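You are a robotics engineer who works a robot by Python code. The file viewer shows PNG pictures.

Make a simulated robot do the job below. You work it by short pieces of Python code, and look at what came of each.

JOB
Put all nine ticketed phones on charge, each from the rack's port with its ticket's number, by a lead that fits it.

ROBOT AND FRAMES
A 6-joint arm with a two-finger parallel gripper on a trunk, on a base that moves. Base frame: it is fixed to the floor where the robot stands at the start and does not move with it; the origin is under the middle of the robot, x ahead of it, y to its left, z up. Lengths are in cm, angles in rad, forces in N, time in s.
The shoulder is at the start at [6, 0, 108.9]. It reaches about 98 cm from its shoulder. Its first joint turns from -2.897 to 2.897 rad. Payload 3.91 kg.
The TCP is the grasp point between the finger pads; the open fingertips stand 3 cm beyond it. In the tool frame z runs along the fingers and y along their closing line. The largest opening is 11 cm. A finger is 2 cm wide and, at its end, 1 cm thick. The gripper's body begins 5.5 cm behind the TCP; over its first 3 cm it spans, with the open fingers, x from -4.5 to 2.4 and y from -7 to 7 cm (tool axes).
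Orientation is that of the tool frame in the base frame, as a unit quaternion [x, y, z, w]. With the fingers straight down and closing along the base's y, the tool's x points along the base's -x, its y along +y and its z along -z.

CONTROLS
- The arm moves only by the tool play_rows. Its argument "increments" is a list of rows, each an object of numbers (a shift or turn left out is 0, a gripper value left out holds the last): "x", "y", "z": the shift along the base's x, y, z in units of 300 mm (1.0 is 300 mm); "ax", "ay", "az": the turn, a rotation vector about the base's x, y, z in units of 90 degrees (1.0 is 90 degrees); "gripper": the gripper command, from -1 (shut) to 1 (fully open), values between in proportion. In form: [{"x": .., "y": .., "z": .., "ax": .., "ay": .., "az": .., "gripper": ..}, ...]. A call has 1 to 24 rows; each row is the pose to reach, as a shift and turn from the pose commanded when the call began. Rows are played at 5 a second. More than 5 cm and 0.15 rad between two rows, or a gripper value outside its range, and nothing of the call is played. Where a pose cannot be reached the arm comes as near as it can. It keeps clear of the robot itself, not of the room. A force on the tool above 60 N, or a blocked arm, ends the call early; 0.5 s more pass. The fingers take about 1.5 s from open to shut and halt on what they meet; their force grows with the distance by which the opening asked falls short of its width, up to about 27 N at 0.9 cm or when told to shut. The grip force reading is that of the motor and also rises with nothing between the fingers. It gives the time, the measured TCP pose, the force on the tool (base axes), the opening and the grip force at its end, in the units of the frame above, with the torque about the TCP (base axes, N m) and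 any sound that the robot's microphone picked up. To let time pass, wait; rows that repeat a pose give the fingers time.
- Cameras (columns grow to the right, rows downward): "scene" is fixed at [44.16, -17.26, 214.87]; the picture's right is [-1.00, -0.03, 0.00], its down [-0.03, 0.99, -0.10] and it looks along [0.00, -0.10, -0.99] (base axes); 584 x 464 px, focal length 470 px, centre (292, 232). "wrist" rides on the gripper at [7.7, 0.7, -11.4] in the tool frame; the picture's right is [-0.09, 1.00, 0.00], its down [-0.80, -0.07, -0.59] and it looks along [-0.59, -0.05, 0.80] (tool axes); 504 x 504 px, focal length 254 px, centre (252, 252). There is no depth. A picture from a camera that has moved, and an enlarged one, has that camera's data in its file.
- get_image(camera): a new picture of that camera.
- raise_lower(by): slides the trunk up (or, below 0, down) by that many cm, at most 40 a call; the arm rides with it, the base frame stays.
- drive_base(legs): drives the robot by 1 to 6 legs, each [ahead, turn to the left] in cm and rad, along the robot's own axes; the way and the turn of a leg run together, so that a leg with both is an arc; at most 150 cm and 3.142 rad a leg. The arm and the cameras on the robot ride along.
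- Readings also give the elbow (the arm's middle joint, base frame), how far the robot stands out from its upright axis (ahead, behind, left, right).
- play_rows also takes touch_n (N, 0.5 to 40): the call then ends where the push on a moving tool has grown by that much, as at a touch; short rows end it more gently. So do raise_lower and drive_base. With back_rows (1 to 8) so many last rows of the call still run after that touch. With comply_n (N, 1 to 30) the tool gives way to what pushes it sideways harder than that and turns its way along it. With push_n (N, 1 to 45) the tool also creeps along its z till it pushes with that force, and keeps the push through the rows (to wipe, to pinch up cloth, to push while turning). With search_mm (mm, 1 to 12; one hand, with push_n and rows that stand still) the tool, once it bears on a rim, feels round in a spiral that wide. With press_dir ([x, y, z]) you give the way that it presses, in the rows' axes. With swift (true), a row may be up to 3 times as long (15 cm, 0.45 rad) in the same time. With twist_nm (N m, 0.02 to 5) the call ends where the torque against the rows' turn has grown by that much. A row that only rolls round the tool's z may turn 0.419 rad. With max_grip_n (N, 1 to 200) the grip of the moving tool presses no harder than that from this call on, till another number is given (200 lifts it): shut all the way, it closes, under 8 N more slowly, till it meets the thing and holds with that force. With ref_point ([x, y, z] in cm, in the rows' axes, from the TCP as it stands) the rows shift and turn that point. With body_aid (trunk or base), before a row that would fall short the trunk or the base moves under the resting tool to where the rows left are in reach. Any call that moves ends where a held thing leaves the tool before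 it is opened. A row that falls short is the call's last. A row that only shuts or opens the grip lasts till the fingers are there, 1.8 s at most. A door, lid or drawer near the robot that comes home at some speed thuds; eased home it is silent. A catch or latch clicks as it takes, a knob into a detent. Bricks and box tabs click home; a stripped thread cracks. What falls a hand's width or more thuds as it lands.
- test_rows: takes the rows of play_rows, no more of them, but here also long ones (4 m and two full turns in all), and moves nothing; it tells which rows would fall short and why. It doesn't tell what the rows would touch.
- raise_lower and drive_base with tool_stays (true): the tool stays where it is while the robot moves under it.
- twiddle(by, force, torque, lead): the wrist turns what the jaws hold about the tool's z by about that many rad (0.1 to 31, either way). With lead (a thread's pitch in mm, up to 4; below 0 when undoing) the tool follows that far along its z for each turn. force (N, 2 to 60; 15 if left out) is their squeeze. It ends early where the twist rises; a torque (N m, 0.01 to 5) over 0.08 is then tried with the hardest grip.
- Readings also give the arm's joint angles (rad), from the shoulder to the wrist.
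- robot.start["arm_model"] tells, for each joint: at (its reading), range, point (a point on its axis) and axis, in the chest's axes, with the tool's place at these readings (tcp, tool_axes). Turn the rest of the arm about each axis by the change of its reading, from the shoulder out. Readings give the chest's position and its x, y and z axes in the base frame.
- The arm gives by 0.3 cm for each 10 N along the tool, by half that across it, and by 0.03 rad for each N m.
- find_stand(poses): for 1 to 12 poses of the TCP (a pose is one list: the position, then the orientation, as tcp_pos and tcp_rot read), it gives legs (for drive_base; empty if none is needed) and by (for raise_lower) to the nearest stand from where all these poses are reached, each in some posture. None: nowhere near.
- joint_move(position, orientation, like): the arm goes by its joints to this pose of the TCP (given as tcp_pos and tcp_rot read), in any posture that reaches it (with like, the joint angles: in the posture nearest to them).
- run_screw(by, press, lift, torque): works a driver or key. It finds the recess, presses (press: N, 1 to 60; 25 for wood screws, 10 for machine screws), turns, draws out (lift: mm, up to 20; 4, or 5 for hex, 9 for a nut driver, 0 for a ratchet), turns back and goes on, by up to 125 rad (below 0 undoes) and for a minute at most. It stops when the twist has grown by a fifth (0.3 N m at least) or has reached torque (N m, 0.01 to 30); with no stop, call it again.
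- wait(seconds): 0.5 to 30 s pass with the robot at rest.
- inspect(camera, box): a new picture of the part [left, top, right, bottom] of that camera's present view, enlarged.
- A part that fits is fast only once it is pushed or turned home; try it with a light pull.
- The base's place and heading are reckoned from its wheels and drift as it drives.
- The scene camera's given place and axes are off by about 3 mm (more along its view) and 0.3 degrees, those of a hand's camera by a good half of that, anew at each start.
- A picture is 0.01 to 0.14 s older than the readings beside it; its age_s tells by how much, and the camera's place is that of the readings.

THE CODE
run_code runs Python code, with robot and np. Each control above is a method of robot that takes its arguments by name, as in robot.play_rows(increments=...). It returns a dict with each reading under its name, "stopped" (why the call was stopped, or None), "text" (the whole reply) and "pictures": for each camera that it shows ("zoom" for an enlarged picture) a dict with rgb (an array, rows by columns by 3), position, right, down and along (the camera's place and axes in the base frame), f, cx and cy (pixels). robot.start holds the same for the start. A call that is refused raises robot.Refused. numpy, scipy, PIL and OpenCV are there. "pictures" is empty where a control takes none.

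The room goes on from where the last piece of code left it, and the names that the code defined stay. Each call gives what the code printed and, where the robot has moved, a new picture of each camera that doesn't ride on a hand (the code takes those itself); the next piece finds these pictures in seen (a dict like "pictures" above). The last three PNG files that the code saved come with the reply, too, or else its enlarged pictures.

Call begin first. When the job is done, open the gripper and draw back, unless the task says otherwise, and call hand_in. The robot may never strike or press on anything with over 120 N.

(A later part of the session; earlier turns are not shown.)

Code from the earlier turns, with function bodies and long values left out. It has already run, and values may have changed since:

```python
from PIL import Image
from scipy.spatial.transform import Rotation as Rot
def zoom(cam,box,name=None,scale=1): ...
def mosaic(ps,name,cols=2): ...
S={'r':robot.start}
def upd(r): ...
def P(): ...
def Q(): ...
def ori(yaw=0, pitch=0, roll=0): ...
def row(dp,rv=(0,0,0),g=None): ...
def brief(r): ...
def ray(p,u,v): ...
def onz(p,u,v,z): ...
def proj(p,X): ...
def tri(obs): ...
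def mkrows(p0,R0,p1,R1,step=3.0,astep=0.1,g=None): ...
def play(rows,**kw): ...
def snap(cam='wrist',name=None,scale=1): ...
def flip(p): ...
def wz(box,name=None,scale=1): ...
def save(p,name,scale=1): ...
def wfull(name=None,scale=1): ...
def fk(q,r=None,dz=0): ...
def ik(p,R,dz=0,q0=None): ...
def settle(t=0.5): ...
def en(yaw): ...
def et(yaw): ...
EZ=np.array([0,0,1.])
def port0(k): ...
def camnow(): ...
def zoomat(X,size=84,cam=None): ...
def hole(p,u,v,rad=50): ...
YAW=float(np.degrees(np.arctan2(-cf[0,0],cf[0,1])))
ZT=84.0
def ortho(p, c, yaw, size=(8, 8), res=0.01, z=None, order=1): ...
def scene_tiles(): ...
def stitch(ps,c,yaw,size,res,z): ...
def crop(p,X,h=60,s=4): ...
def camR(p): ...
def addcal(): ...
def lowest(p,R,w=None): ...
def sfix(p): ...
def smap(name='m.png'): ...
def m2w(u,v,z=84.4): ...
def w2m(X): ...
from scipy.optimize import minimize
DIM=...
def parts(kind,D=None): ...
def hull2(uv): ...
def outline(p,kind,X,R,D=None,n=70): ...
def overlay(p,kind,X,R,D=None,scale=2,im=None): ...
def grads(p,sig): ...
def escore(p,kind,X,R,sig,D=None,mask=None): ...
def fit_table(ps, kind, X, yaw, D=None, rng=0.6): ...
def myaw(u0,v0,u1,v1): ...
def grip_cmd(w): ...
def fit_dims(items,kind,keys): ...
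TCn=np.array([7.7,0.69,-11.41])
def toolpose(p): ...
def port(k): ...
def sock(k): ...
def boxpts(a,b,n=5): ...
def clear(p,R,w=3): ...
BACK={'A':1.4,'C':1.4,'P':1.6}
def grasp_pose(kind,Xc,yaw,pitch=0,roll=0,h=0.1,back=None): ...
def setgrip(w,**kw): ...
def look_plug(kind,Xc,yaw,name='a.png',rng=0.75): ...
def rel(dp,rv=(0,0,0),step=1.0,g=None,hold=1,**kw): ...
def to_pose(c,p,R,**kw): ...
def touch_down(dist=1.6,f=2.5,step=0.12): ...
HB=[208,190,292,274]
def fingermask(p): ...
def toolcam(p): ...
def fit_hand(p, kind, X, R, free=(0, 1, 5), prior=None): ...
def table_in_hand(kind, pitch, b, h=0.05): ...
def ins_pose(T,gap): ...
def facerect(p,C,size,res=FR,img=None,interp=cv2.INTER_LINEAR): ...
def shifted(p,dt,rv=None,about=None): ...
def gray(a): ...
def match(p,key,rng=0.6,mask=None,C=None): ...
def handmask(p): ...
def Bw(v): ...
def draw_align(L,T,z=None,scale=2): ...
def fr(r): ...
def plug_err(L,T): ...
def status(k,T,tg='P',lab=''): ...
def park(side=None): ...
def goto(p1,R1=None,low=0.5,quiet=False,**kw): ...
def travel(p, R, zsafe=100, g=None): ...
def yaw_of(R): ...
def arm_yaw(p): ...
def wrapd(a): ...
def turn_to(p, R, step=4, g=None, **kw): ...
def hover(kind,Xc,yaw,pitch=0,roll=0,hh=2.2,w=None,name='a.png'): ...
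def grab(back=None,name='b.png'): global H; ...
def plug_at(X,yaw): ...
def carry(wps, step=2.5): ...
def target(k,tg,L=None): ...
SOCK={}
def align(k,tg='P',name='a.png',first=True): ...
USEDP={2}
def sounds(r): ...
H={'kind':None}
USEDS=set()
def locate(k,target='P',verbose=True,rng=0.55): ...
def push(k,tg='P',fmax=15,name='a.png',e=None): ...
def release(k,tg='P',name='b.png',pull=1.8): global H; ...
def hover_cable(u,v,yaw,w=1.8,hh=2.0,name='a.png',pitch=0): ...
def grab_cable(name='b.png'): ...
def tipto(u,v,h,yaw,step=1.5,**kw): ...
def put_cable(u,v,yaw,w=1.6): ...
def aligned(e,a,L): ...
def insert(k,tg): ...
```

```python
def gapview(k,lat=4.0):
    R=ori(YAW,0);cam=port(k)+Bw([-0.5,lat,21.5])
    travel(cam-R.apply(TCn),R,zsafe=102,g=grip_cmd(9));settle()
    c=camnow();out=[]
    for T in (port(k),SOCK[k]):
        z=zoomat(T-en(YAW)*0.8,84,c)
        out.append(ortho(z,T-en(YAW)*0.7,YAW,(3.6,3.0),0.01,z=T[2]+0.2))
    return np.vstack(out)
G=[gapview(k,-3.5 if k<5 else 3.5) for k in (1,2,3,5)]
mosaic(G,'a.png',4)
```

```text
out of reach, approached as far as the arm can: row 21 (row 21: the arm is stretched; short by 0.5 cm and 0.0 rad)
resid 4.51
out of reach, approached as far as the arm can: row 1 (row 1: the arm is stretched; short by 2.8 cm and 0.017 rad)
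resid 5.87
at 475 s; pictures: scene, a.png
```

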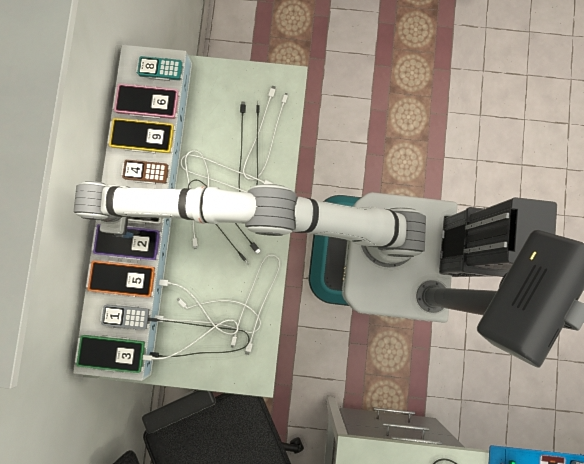

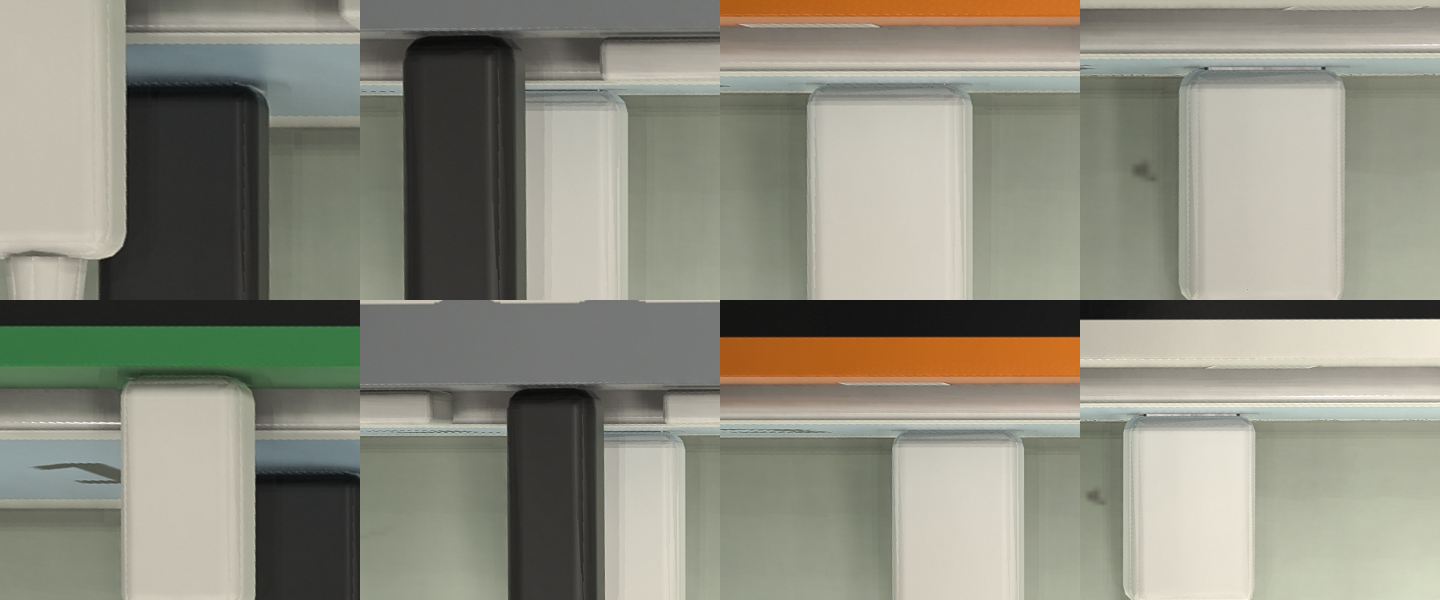

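```python
def seat_and_open(k,tg,fmax=11):
    T=target(k,tg);r=settle();f=fr(r)
    for i in range(8):
        side=np.clip(np.array([f[1],f[2]])*0.015,-0.06,0.06)*(np.abs(f[1:])>1.2)
        r=rel(Bw([min(0.3,max(0.08,(fmax+1+f[0])/40)),side[0],side[1]]),step=0.08);sounds(r);r=settle();f=fr(r)
        if f[0]<-fmax:break
    L=locate(k,tg,verbose=False);e,a=plug_err(L,T);print('  seated',e.round(3),f)
    for i in range(6):
        side=np.clip(np.array([f[1],f[2]])*0.015,-0.06,0.06)*(np.abs(f[1:])>1.2)
        r=rel(Bw([-min(0.2,(-f[0]-2)/50),side[0],side[1]]),step=0.08);sounds(r);r=settle();f=fr(r)
        if f[0]>-4:break
    print('  open at',f)
    r=setgrip(2*DIM[H['kind']]['hw']+1.0);sounds(r);return wz(HB)
def leave(k,tg,a1,name='b.png'):
    global H
    T=target(k,tg)
    rel(Bw([-0.4,0,3]),step=1);r=rel(Bw([-3,0,6 if tg=='P' else 3]),step=2);sounds(r)
    H={'kind':None};(USEDP if tg=='P' else USEDS).add(k)
    c=camnow();a2=zoomat(T,84,c);mosaic([a1,a2,flip(c)],name,3)
def release(k,tg='P',name='b.png',pull=1.5):
    T=target(k,tg);e0,f=S['ef'];tol=0.12 if tg=='P' else 0.22
    for i in range(12):
        side=np.clip(np.array([f[1],f[2]])*0.015,-0.06,0.06)*(np.abs(f[1:])>1.2)
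        r=rel(Bw([-(0.25 if f[0]<-9 else (0.12 if f[0]<-3 else 0.06)),side[0],side[1]]),step=0.1,hold=1);sounds(r)
        r=settle();sounds(r);f=fr(r)
        if f[0]>pull:break
    L=locate(k,tg,verbose=False);e,a=plug_err(L,T)
    held=f[0]>pull and e[0]>e0[0]-tol
    print('holds' if held else 'DOES NOT HOLD',e.round(3),'F',f)
    if not held: return False
    leave(k,tg,seat_and_open(k,tg),name);return True
def reseat(k,tg,kind):
    global H
    X0,R0=table_in_hand(kind,0,1.55 if kind!='P' else 1.75);H={'kind':kind,'X':X0+[0,-0.05,0],'R':R0}
    T=target(k,tg);p,R=ins_pose(T,-DIM[kind]['Ls'])
    travel(p+EZ*2.5,R,zsafe=102,g=grip_cmd(2*DIM[kind]['hw']+1.1));settle()
    L=locate(k,tg,verbose=False);e,a=plug_err(L,T)
    r=rel(Bw([DIM[kind]['Ls']-e[0],-e[1],-e[2]-0.05]),step=0.5,touch_n=3);print(brief(r))
    if r['stopped']: return False
    h0=wz(HB);setgrip(0);r=settle();print(brief(r))
    X1,R1,x,s=fit_hand(wz(HB),kind,H['X'],H['R'],free=(0,1));H['X']=X1
    leave(k,tg,seat_and_open(k,tg,13));return True
reseat(5,'P','A')
mosaic([gapview(5,3.5)],'a.png',1)
```

```text
t=480.5 p=[77.84, -34.19, 90.79] F=[0.2, -0.9, -0.6] T=[-0.02, -0.01, 0.0] w=2.69 gf=0.1 stop=None
t=481.8 p=[77.83, -34.2, 90.78] F=[-0.7, -0.3, -0.3] T=[-0.01, 0.03, 0.01] w=1.47 gf=26.4 stop=None
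  seated [ 0.916  0.002 -0.115] [-15.8  -1.6   0.4]
  open at [-3.1 -0.6  0.4]
at 499 s; pictures: scene, b.png, a.png
```

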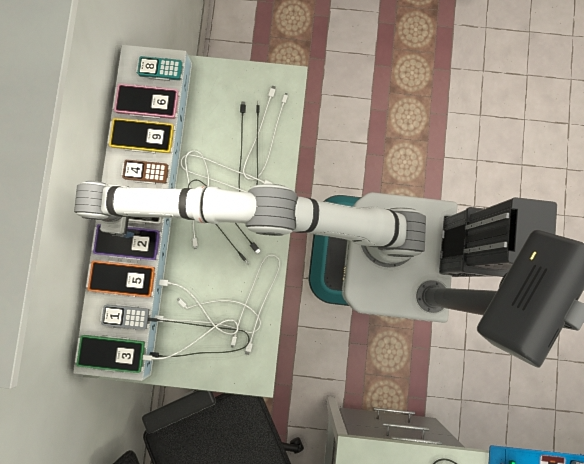

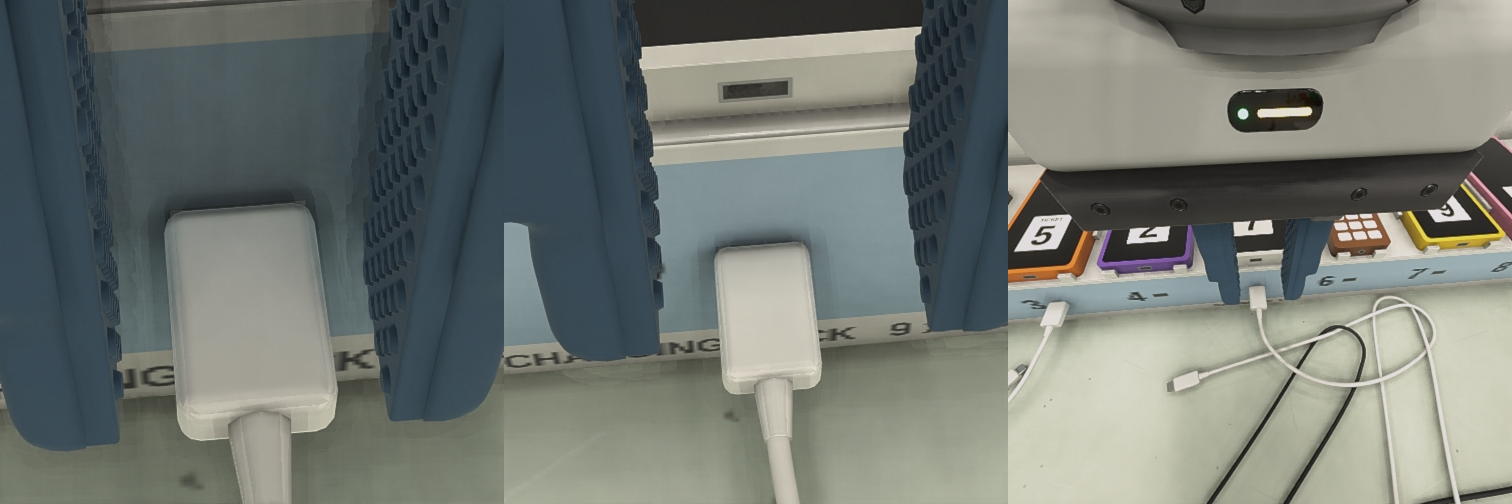

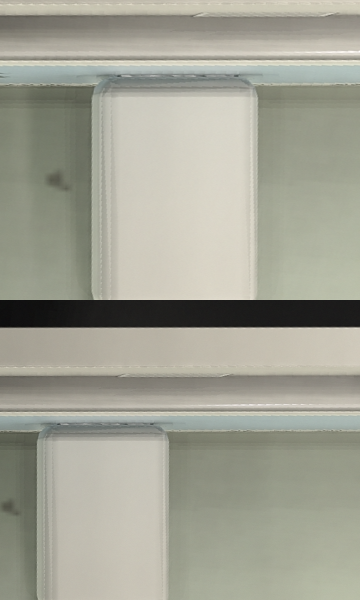

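```python
yc=myaw(462,430,446,385);print(yc)
hover_cable(456,410,yc,w=1.6)
grab_cable()
```

```text
15.329526056550005
clear (7.05, 12.25)
touch t=507.2 p=[66.86, -10.31, 86.92] F=[-0.4, 0.9, 1.1] T=[0.02, -0.01, 0.01] w=1.58 gf=0.1 stop=stopped in row 10: the force on the tool changed by as much as was asked; the commanded pose now lies on the row's line, as far along as the tool got
dz -0.18
grip t=508.7 p=[66.97, -10.29, 87.06] F=[0.5, -0.2, -0.6] T=[-0.01, 0.01, 0.0] w=0.26 gf=26.4 stop=None
t=509.5 p=[66.85, -10.36, 88.6] F=[-0.2, -0.8, 0.6] T=[0.02, -0.01, 0.02] w=0.26 gf=26.3 stop=None
at 510 s; pictures: scene, a.png, b.png
```

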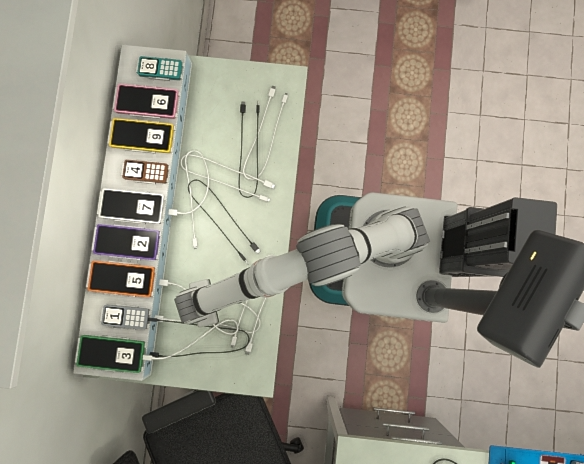

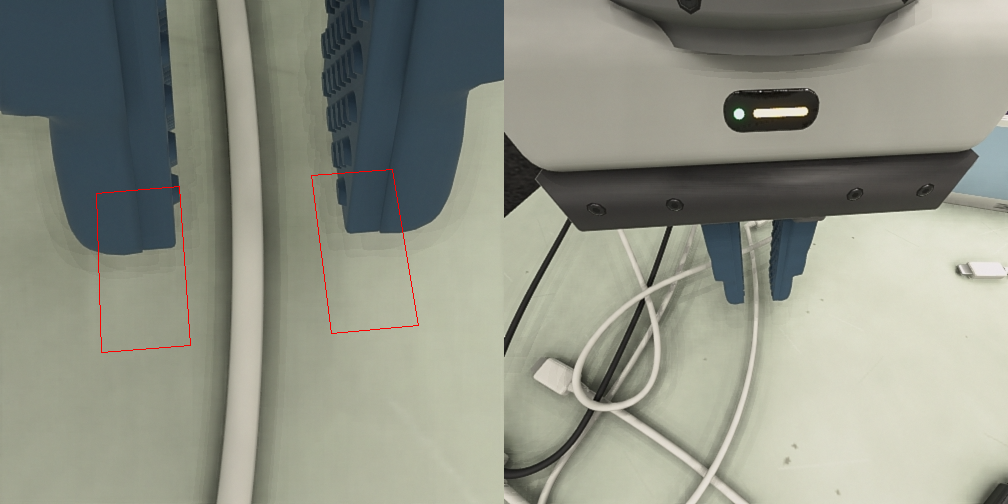

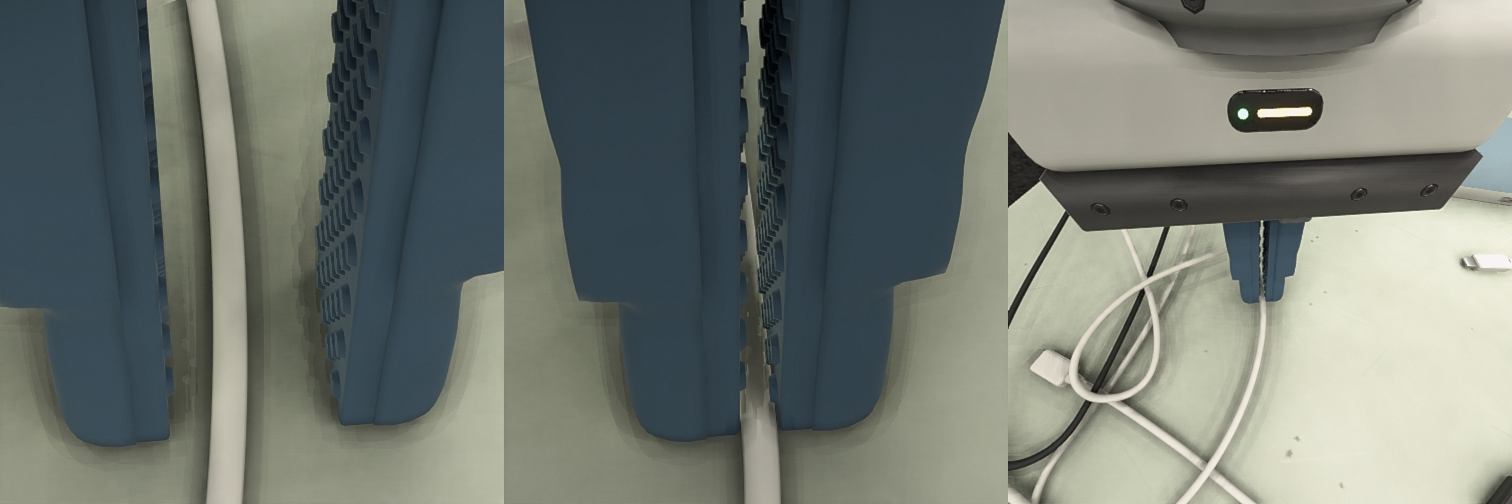

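```python
tipto(500,465,1.0,yc+8,step=1,touch_n=4)
tipto(585,535,1.2,yc+15,step=1,touch_n=4)
put_cable(585,535,yc+15)
park();smap('a.png');
```

```text
tip (500, 465, 1.0, np.float64(23.329526056550005)) [-0.2, -0.1, -0.5] 0.26 
  tip (585, 535, 1.2, np.float64(30.329526056550005)) [0.0, 0.5, -0.2] 0.26 
  tip (585, 535, 0.9, np.float64(30.329526056550005)) [0.5, -0.7, 0.0] 0.26
at 521 s; pictures: scene, a.png
```

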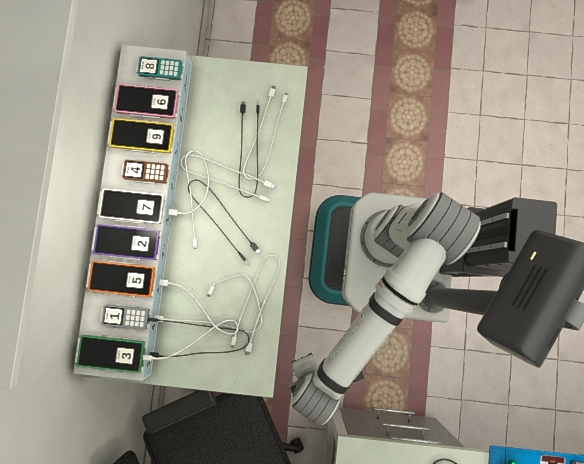

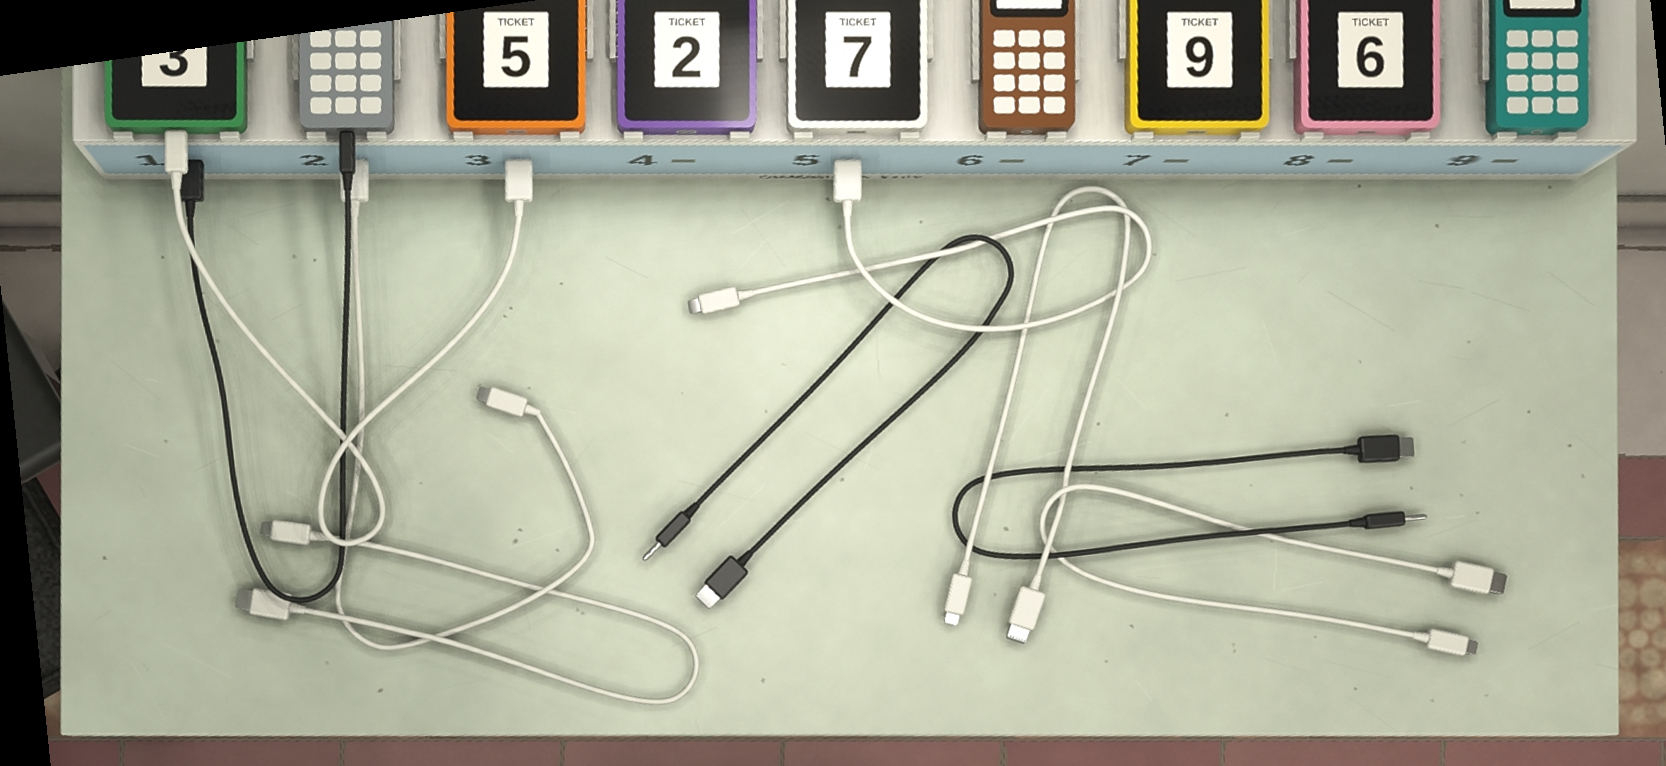

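```python
def place(u,v,yaw,name=None):
    global H
    kind=H['kind'];X=m2w(u,v,ZT+DIM[kind]['hh'])+en(yaw)*1.2
    p,R=plug_at(X,yaw);goto(p+EZ*1.2,R,step=1.5,quiet=True)
    r=touch_down(2.0);rel([0,0,0.04]);r=setgrip(2*DIM[kind]['hw']+0.9);sounds(r)
    if name: save(wz(HB),name)
    r=rel([0,0,5],step=1.5);H={'kind':None}
hover('C',m2w(717,300),myaw(738,296,690,306),roll=-7)
grab(back=1.3)
```

```text
clear (1.36, 4.75) j7 95
fit [ 72.8  -26.98  84.31] 98.8 score 3.17 shift [ 0.32 -0.55]
touch t=529.8 p=[72.21, -27.15, 87.25] F=[-0.4, 0.0, 1.1] T=[0.0, 0.04, 0.0] w=2.45 gf=0.1 stop=stopped in row 9: the force on the tool changed by as much as was asked; the commanded pose now lies on the row's line, as far along as the tool got
grip t=531.6 p=[72.23, -27.21, 87.27] F=[-0.6, 0.9, 0.7] T=[-0.01, -0.01, -0.01] w=1.15 gf=26.7 stop=None
in hand [-1.307 -0.036  2.74 ] [-0.001  0.018 -0.004] [0.009 0.014] 1.92 2.62
at 532 s; pictures: scene, a.png, b.png
```

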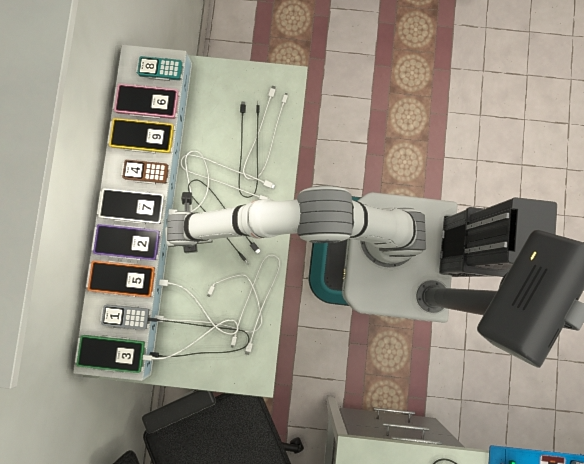

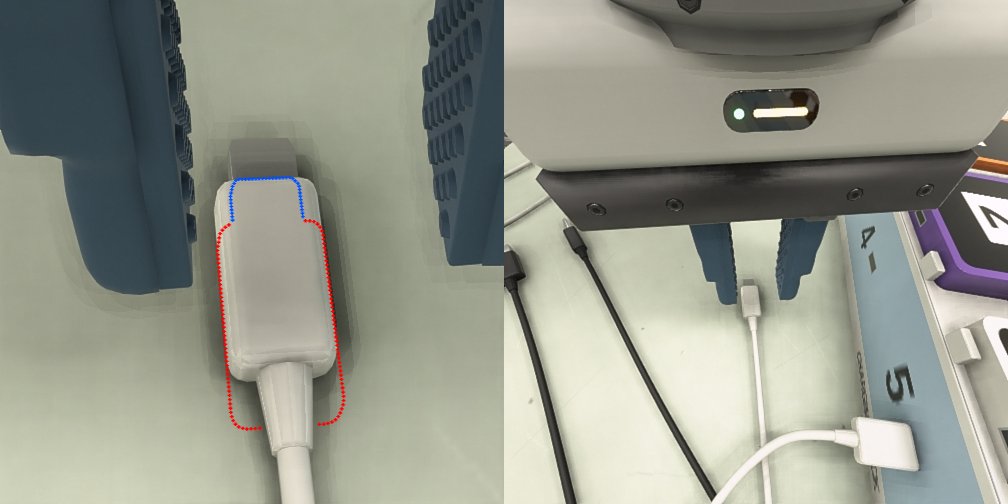

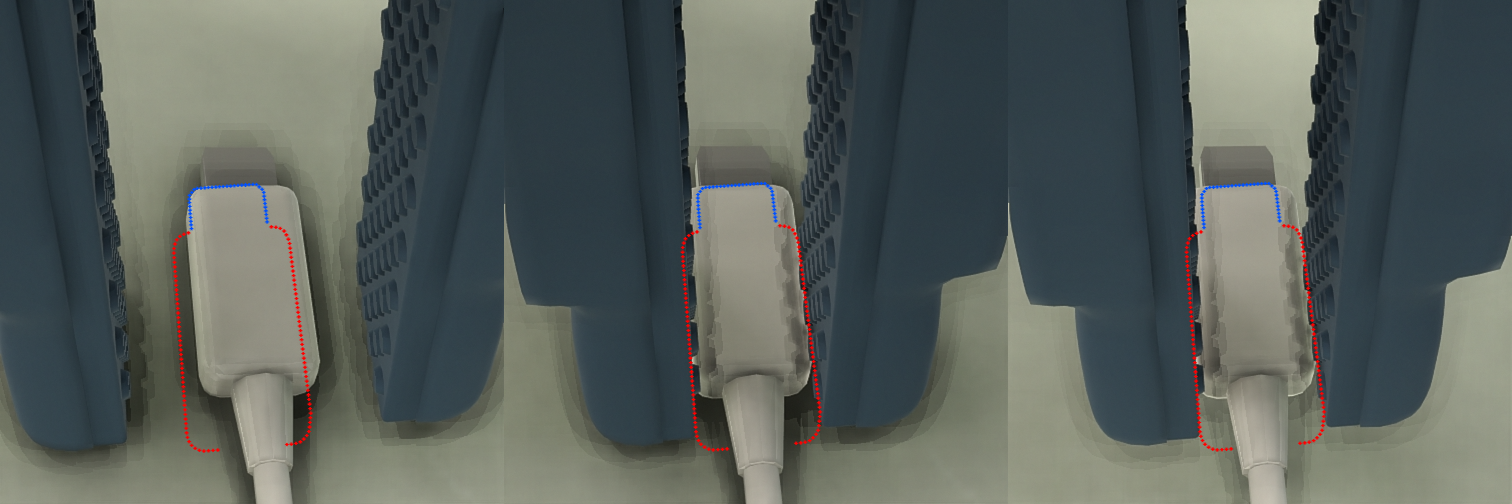

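```python
def fit_table(ps,kind,X,yaw,D=None,rng=0.6):
    D=D or DIM[kind]
    def pose(x):
        R=Rot.from_euler('z',x[2]*20,degrees=True);return np.array([x[0],x[1],ZT+D['hh']])+R.apply([D['L']/2,0,0]),R
    def f(x,sig): return -sum(escore(p,kind,*pose(x),sig,D) for p in ps)
    x0=np.array([X[0],X[1],yaw/20]);g=np.arange(-rng,rng+.01,0.15)
    xb=min((x0+[a,b,0] for a in g for b in g),key=lambda x:f(x,6.))
    def refine(x):
        for sig,st in((4.,0.1),(2.2,0.05),(1.2,0.02)):
            x=minimize(f,x,args=(sig,),method='Nelder-Mead',options=dict(initial_simplex=np.vstack([x,x+np.eye(3)*st]),xatol=4e-3,fatol=1e-3)).x
        return x
    xs=[refine(xb),refine(x0)];x=min(xs,key=lambda x:f(x,1.2))
    d=en(x[2]*20);ss=np.arange(-1,1.01,0.025);sc_=[f(x+[d[0]*s,d[1]*s,0],2.2) for s in ss];s=ss[int(np.argmin(sc_))]
    if abs(s)>0.06: x=min([x,refine(x+[d[0]*s,d[1]*s,0])],key=lambda x:f(x,1.2))
    return np.array([x[0],x[1],ZT+D['hh']]),x[2]*20,pose(x),-f(x,1.2)/len(ps)
_fit_hand=fit_hand
def fit_hand(p,kind,X,R,free=(0,1,5)):
    q=toolcam(p);m=fingermask(p);ss=np.arange(-0.8,0.81,0.03)
    s=ss[int(np.argmax([escore(q,kind,X+R.apply([s,0,0]),R,2.5,mask=m) for s in ss]))]
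    o=[_fit_hand(p,kind,X+R.apply([d,0,0]),R,free) for d in (0,s)]
    k=int(o[1][3]>o[0][3]);Xn,Rn,x,sc_=o[k];x=x.copy();x[0]+=s*k
    return Xn,Rn,x,sc_
X1,R1,x,s=fit_hand(wz(HB),'C',H['X'],H['R'],free=(0,1));print(X1,x,s)
H['X']=X1;H['R']=ori(0,0,-7).inv()
carry([(680,310,3,92),(580,325,3,55)],step=1.5)
place(605,335,50,'b.png')
park();smap('a.png');
```

```text
[-1.30231624 -0.03649852  2.74      ] [-0.00487802 -0.00054324] 2.6184920611250235
  at (680, 310, 3, 92) F [-0.2, 0.2, 0.3] w 1.15 
  at (580, 325, 3, 55) F [-0.2, -0.5, 0.2] w 1.15 
touch t=538.0 p=[70.7, -19.51, 87.31] F=[-0.9, -1.2, 1.4] T=[-0.01, 0.01, 0.02] w=1.15 gf=27.1 stop=stopped in row 10: the force on the tool changed by as much as was asked; the commanded pose now lies on the row's line, as far along as the tool got
at 545 s; pictures: scene, b.png, a.png
```

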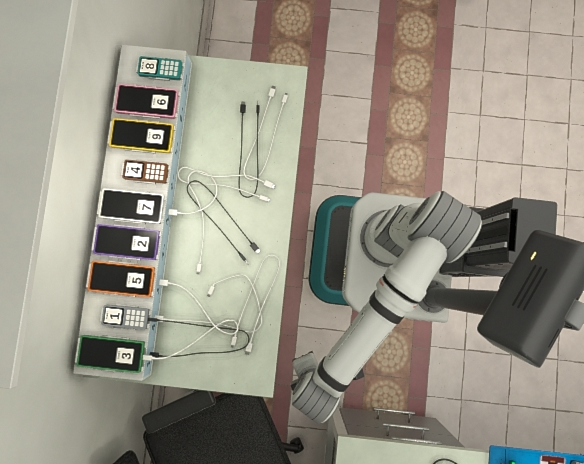

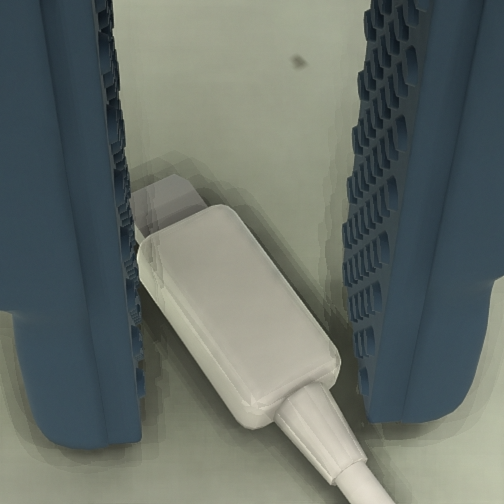

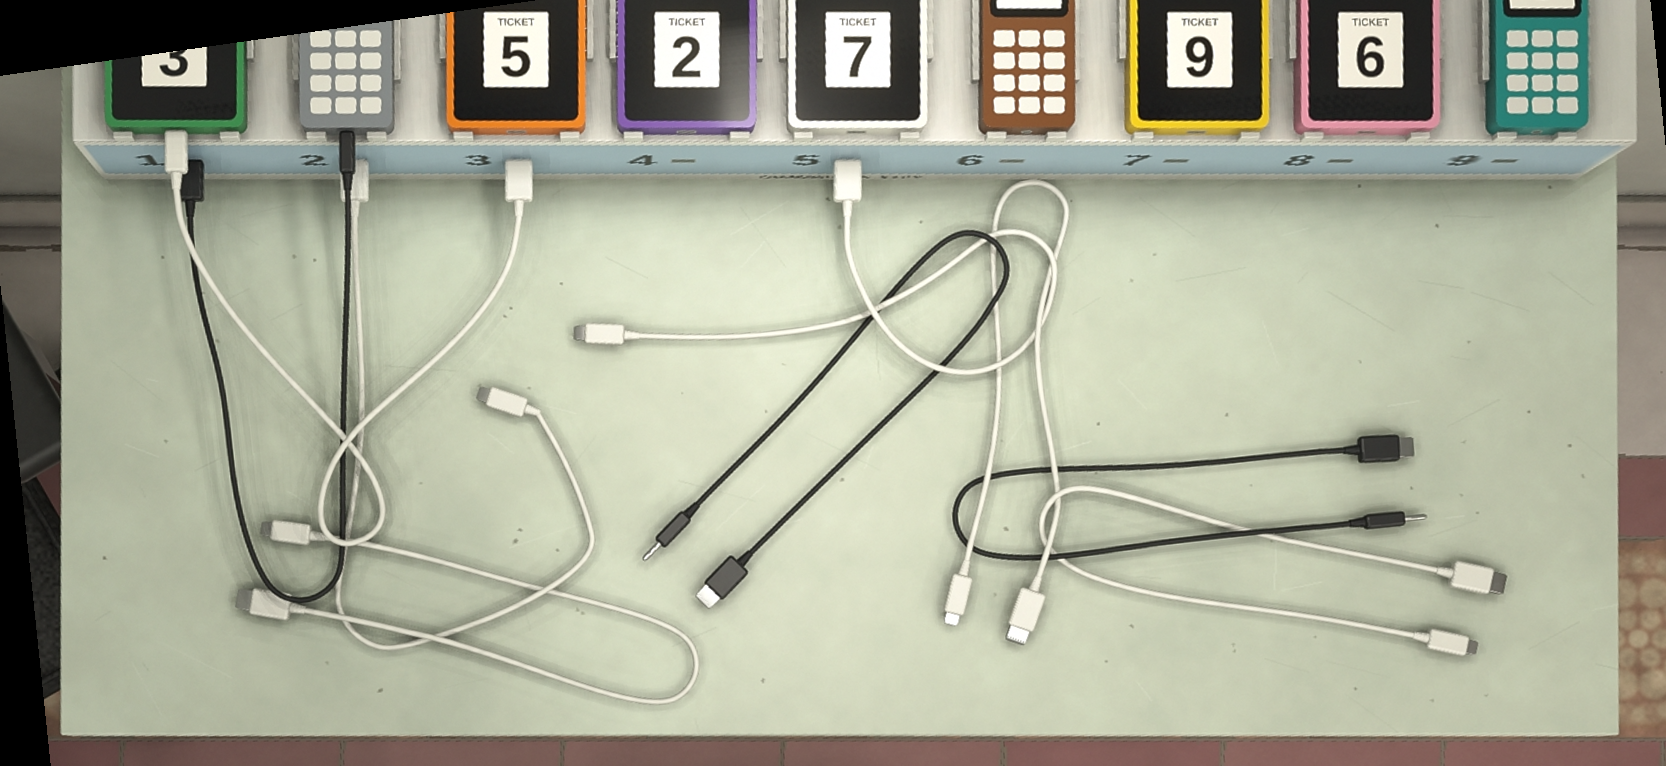

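```python
hover('A',m2w(727,578),myaw(741,562,704,602))
if grab(back=1.35):
    carry([(725,560,7,120),(690,440,9,55),(687,290,7,YAW)])
```

```text
clear (14.78, 21.53) j7 128
fit [ 55.95 -25.61  84.36] 131.4 score 2.95 shift [0.15 0.18]
touch t=555.0 p=[56.16, -25.8, 86.93] F=[0.5, 0.5, 0.8] T=[0.04, -0.02, 0.03] w=2.87 gf=0.2 stop=stopped in row 10: the force on the tool changed by as much as was asked; the commanded pose now lies on the row's line, as far along as the tool got
grip t=556.8 p=[55.98, -25.75, 87.13] F=[0.4, 0.5, 0.6] T=[0.05, -0.01, 0.0] w=1.50 gf=26.4 stop=None
in hand [-1.441 -0.035  2.69 ] [-0.68   0.027 -0.025] [0.771 0.015] 2.24 2.97
  at (725, 560, 7, 120) F [0.1, 1.1, -0.1] w 1.5 
  at (690, 440, 9, 55) F [0.8, 0.2, 0.1] w 1.5 
  at (687, 290, 7, -4.2435997738601605) F [0.4, 0.4, -0.4] w 1.5
at 563 s; pictures: scene, a.png, b.png
```

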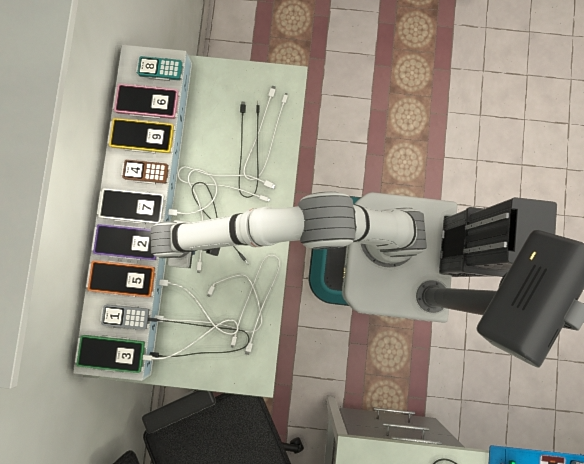

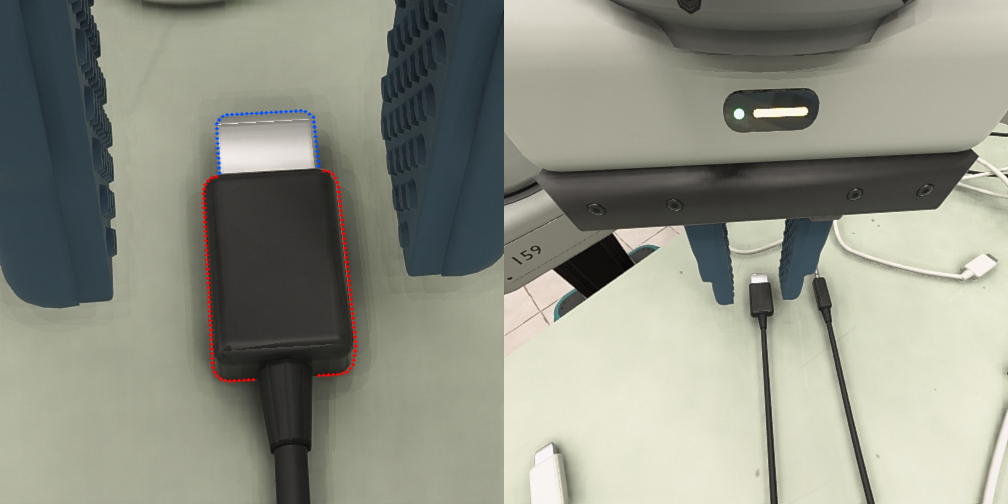

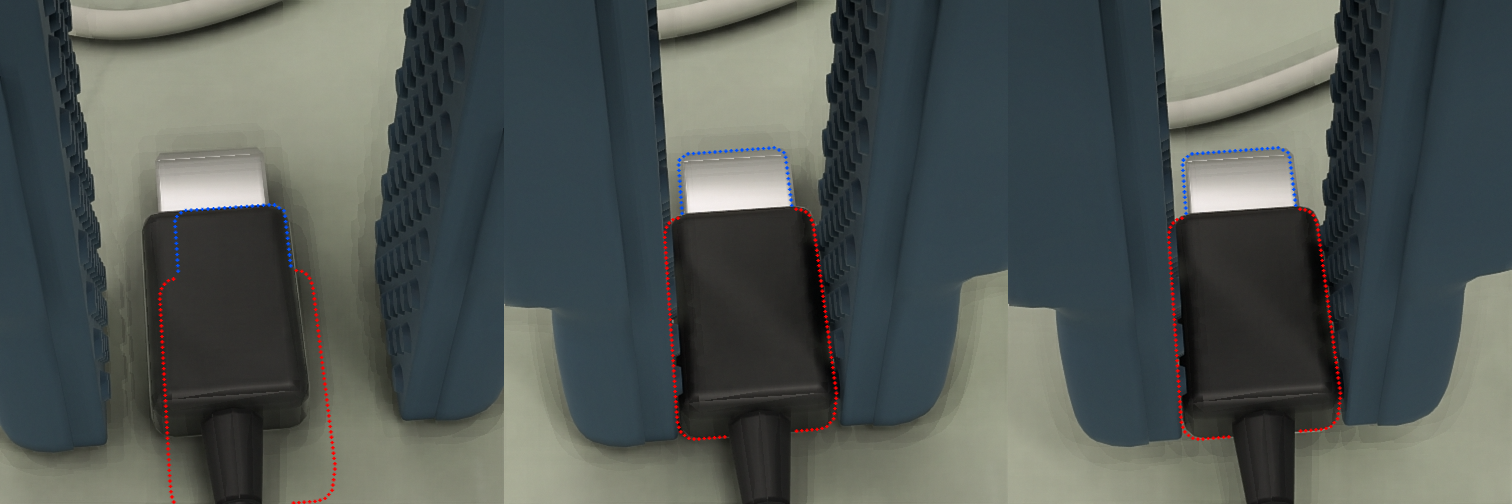

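```python
def grab(back=None,name='b.png'):
    global H
    h=S['hov'];kind=h['kind'];b=BACK[kind] if back is None else back
    p,R=grasp_pose(kind,h['Xc'],h['yaw'],h['pitch'],h['roll'],back=b)
    assert min(clear(p,R))>0.3,clear(p,R)
    r=to_pose(h['c'],p+EZ*0.75,R,touch_n=4)
    if r['stopped']: print('touched early',brief(r));mosaic([wz(HB)],name,1);return False
    r=touch_down()
    if not r['stopped'] or abs(P()[2]-(p[2]-0.1))>0.25: print('odd touch height',P()[2]-(p[2]-0.1));mosaic([wz(HB)],name,1);return False
    rel([0,0,0.05]);h0=wz(HB)
    setgrip(0);r=settle();print('grip',brief(r));h1=wz(HB)
    X0,R0=table_in_hand(kind,h['pitch'],b)
    X1,R1,x,s=fit_hand(h1,kind,X0+R0.apply([0.08,-0.045,0]),R0,free=(0,1))
    print('in hand',X1.round(3),x.round(3),round(s,2))
    H={'kind':kind,'X':X1,'R':R1,'pitch':h['pitch'],'ref':h1}
    r=rel([0,0,2.0]);h2=wz(HB)
    mosaic([h0]+[overlay(toolcam(q),kind,X1,R1,scale=1) for q in (h1,h2)],name,3)
    return abs(r['grip_width']-(2*DIM[kind]['hw']-0.125))<0.08
insert(4,'P')
```

```text
feats [('D3', 0.97), ('P4', 0.97), ('D5', 0.99), ('D6', 0.99)] res [-0.1  0.2  0.1 -0.4 -0.2  0.1  0.4  0.1] corr [-0.11 -0.07  0.19] [-0.1  -0.   -0.06]
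   [-1.527  0.149  0.172] [-0.05  0.13  0.12] F [-0.  -0.2  0.2] 4
   [-0.446  0.034  0.01 ] [-0.02 -0.01  0.14] F [-0.3  0.1 -0.3] 4
 push [ 0.125 -0.055  0.028] [-0.02  0.25  0.14] F [-3.   1.1  1.3] 3
 push [ 0.3   -0.001  0.03 ] [-0.06  0.52  0.12] F [-5.9 -0.4  0.1] 3
 push [0.433 0.007 0.029] [0.03 0.72 0.19] F [-10.    1.1   0.7] 3
 push [0.677 0.016 0.026] [-0.09  0.64  0.09] F [-9.4 -0.7  1.5] 3
   >> heard: snap
 push [ 0.9   -0.009  0.013] [0.1  1.02 0.2 ] F [-12.9   1.3   1.2] 2
 push [0.902 0.    0.017] [-0.13  1.22  0.07] F [-17.7  -1.4   1.7] 2
home 0.9
holds [ 0.903 -0.005  0.025] F [ 2.5  0.2 -1.4]
  seated [ 0.905 -0.001  0.015] [-13.5   1.2   1.8]
  open at [-3.3  0.2 -1.3]
at 598 s; pictures: scene, a.png, b.png, c.png
```

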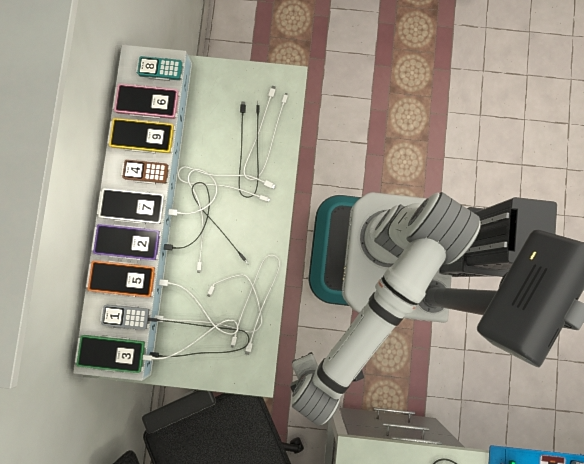

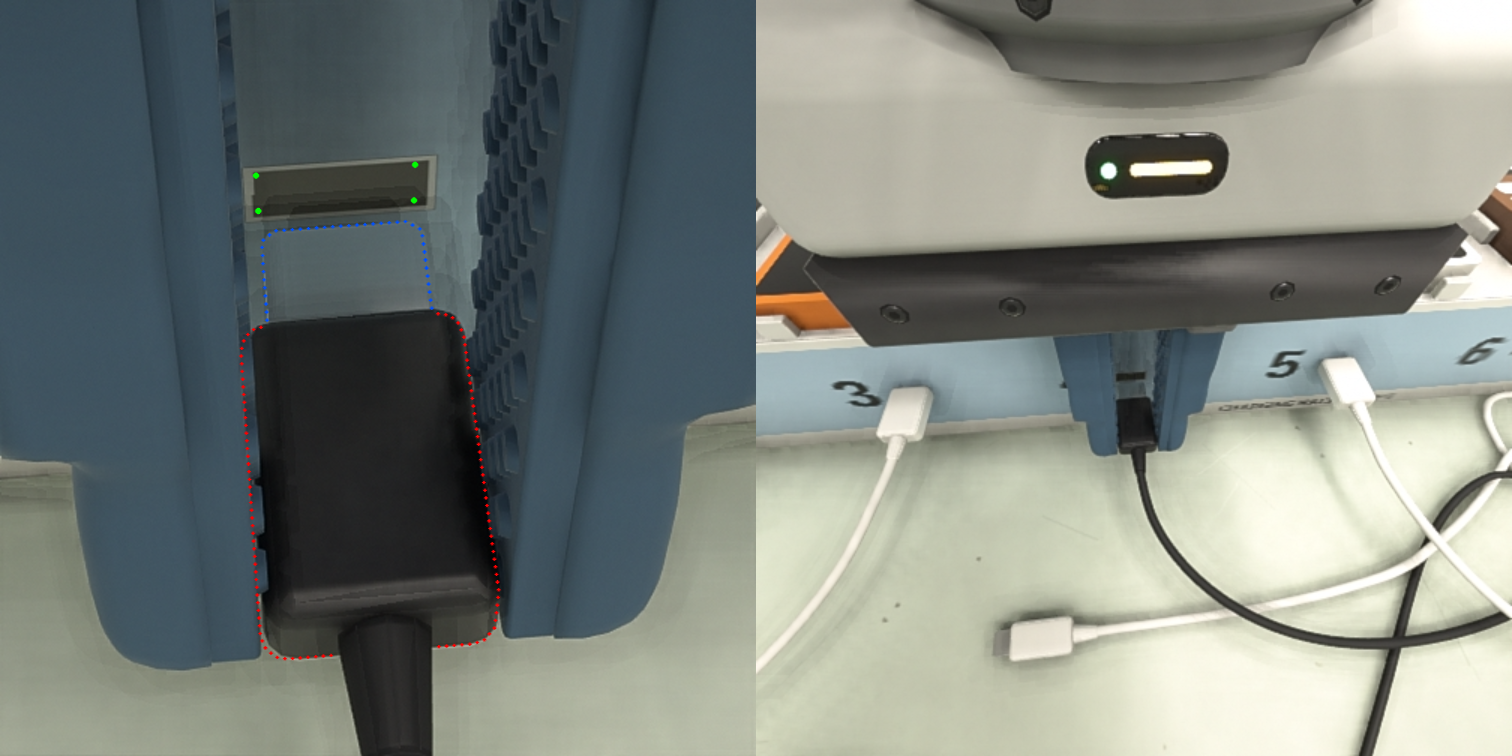

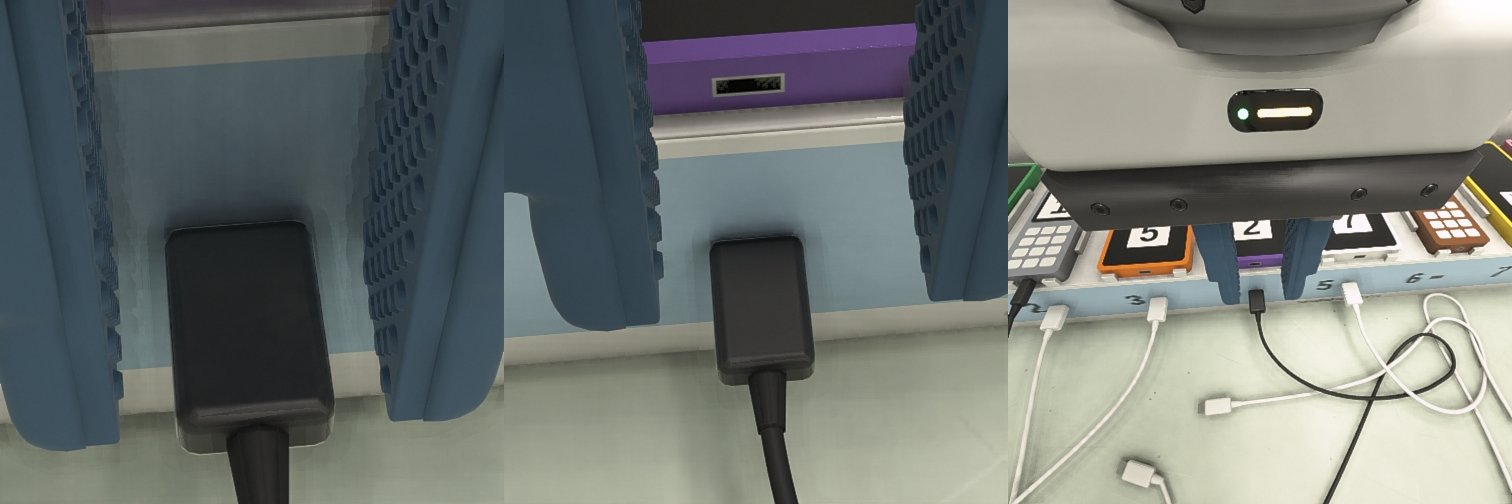

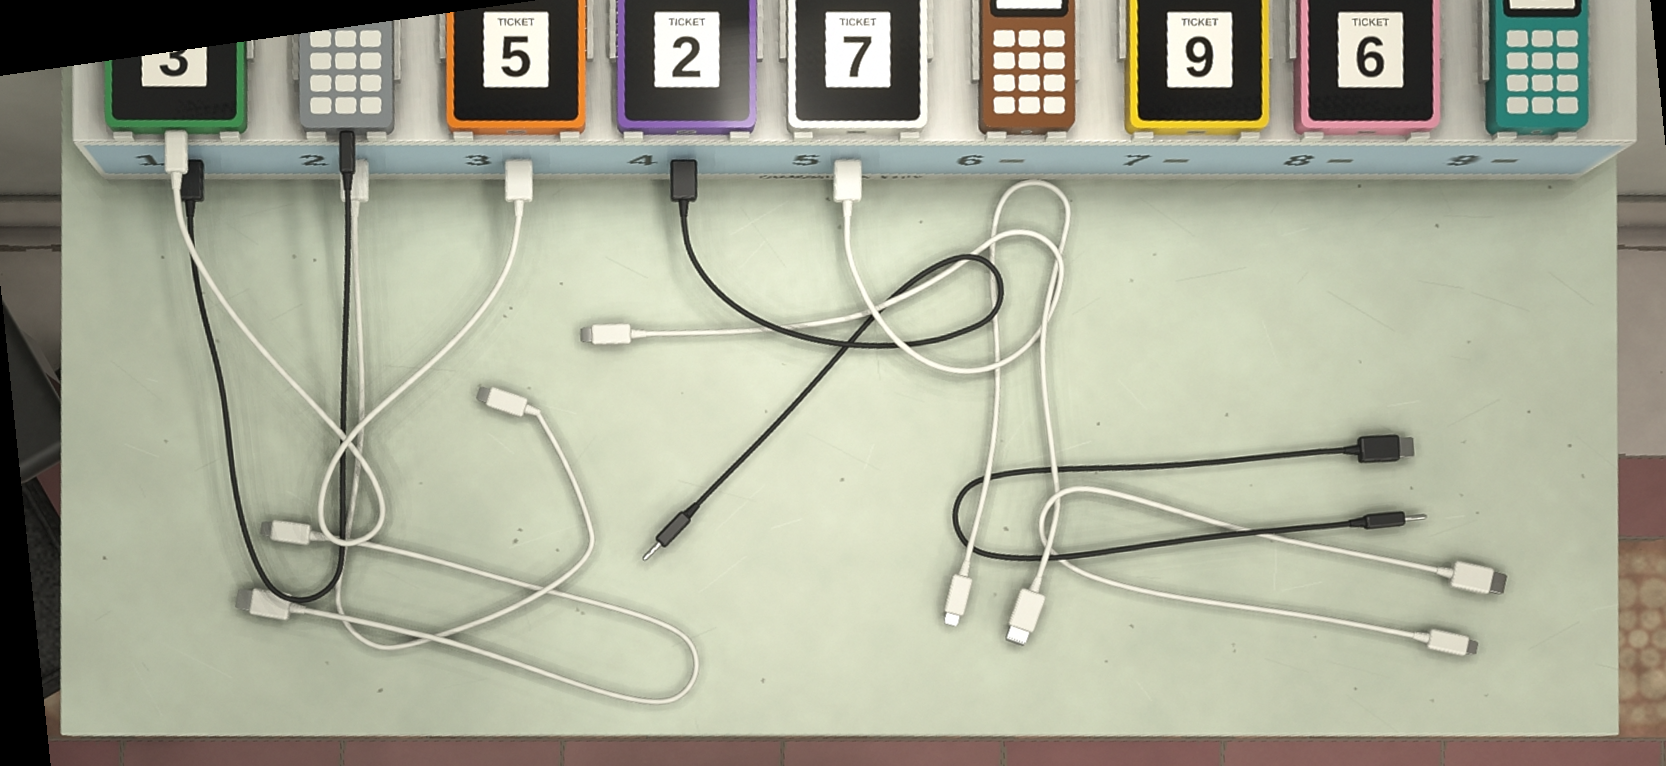

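```python
hover('C',m2w(612,334),myaw(635,333,581,335))
if grab(back=1.3):
    carry([(580,335,3,85),(520,320,10,40),(527,260,10,YAW)],step=1.5)
    smap('c.png')
```

```text
clear (2.32, 6.92) j7 78
fit [ 71.03 -19.73  84.31] 86.8 score 4.08 shift [0.11 0.26]
touch t=606.5 p=[70.94, -19.88, 87.03] F=[-1.1, 0.4, 1.4] T=[0.02, 0.05, -0.02] w=2.49 gf=0.0 stop=stopped in row 9: the force on the tool changed by as much as was asked; the commanded pose now lies on the row's line, as far along as the tool got
grip t=608.2 p=[71.11, -19.9, 87.12] F=[-0.2, 0.0, -0.7] T=[0.0, 0.02, 0.0] w=1.11 gf=27.0 stop=None
in hand [-1.353 -0.051  2.74 ] [-0.027 -0.006] 3.41
  at (580, 335, 3, 85) F [-0.1, -0.1, -0.3] w 1.11 
  at (520, 320, 10, 40) F [-0.2, 0.5, -0.2] w 1.11 
  at (527, 260, 10, -4.2435997738601605) F [0.2, 0.0, -0.3] w 1.11
at 613 s; pictures: scene, a.png, b.png, c.png
```

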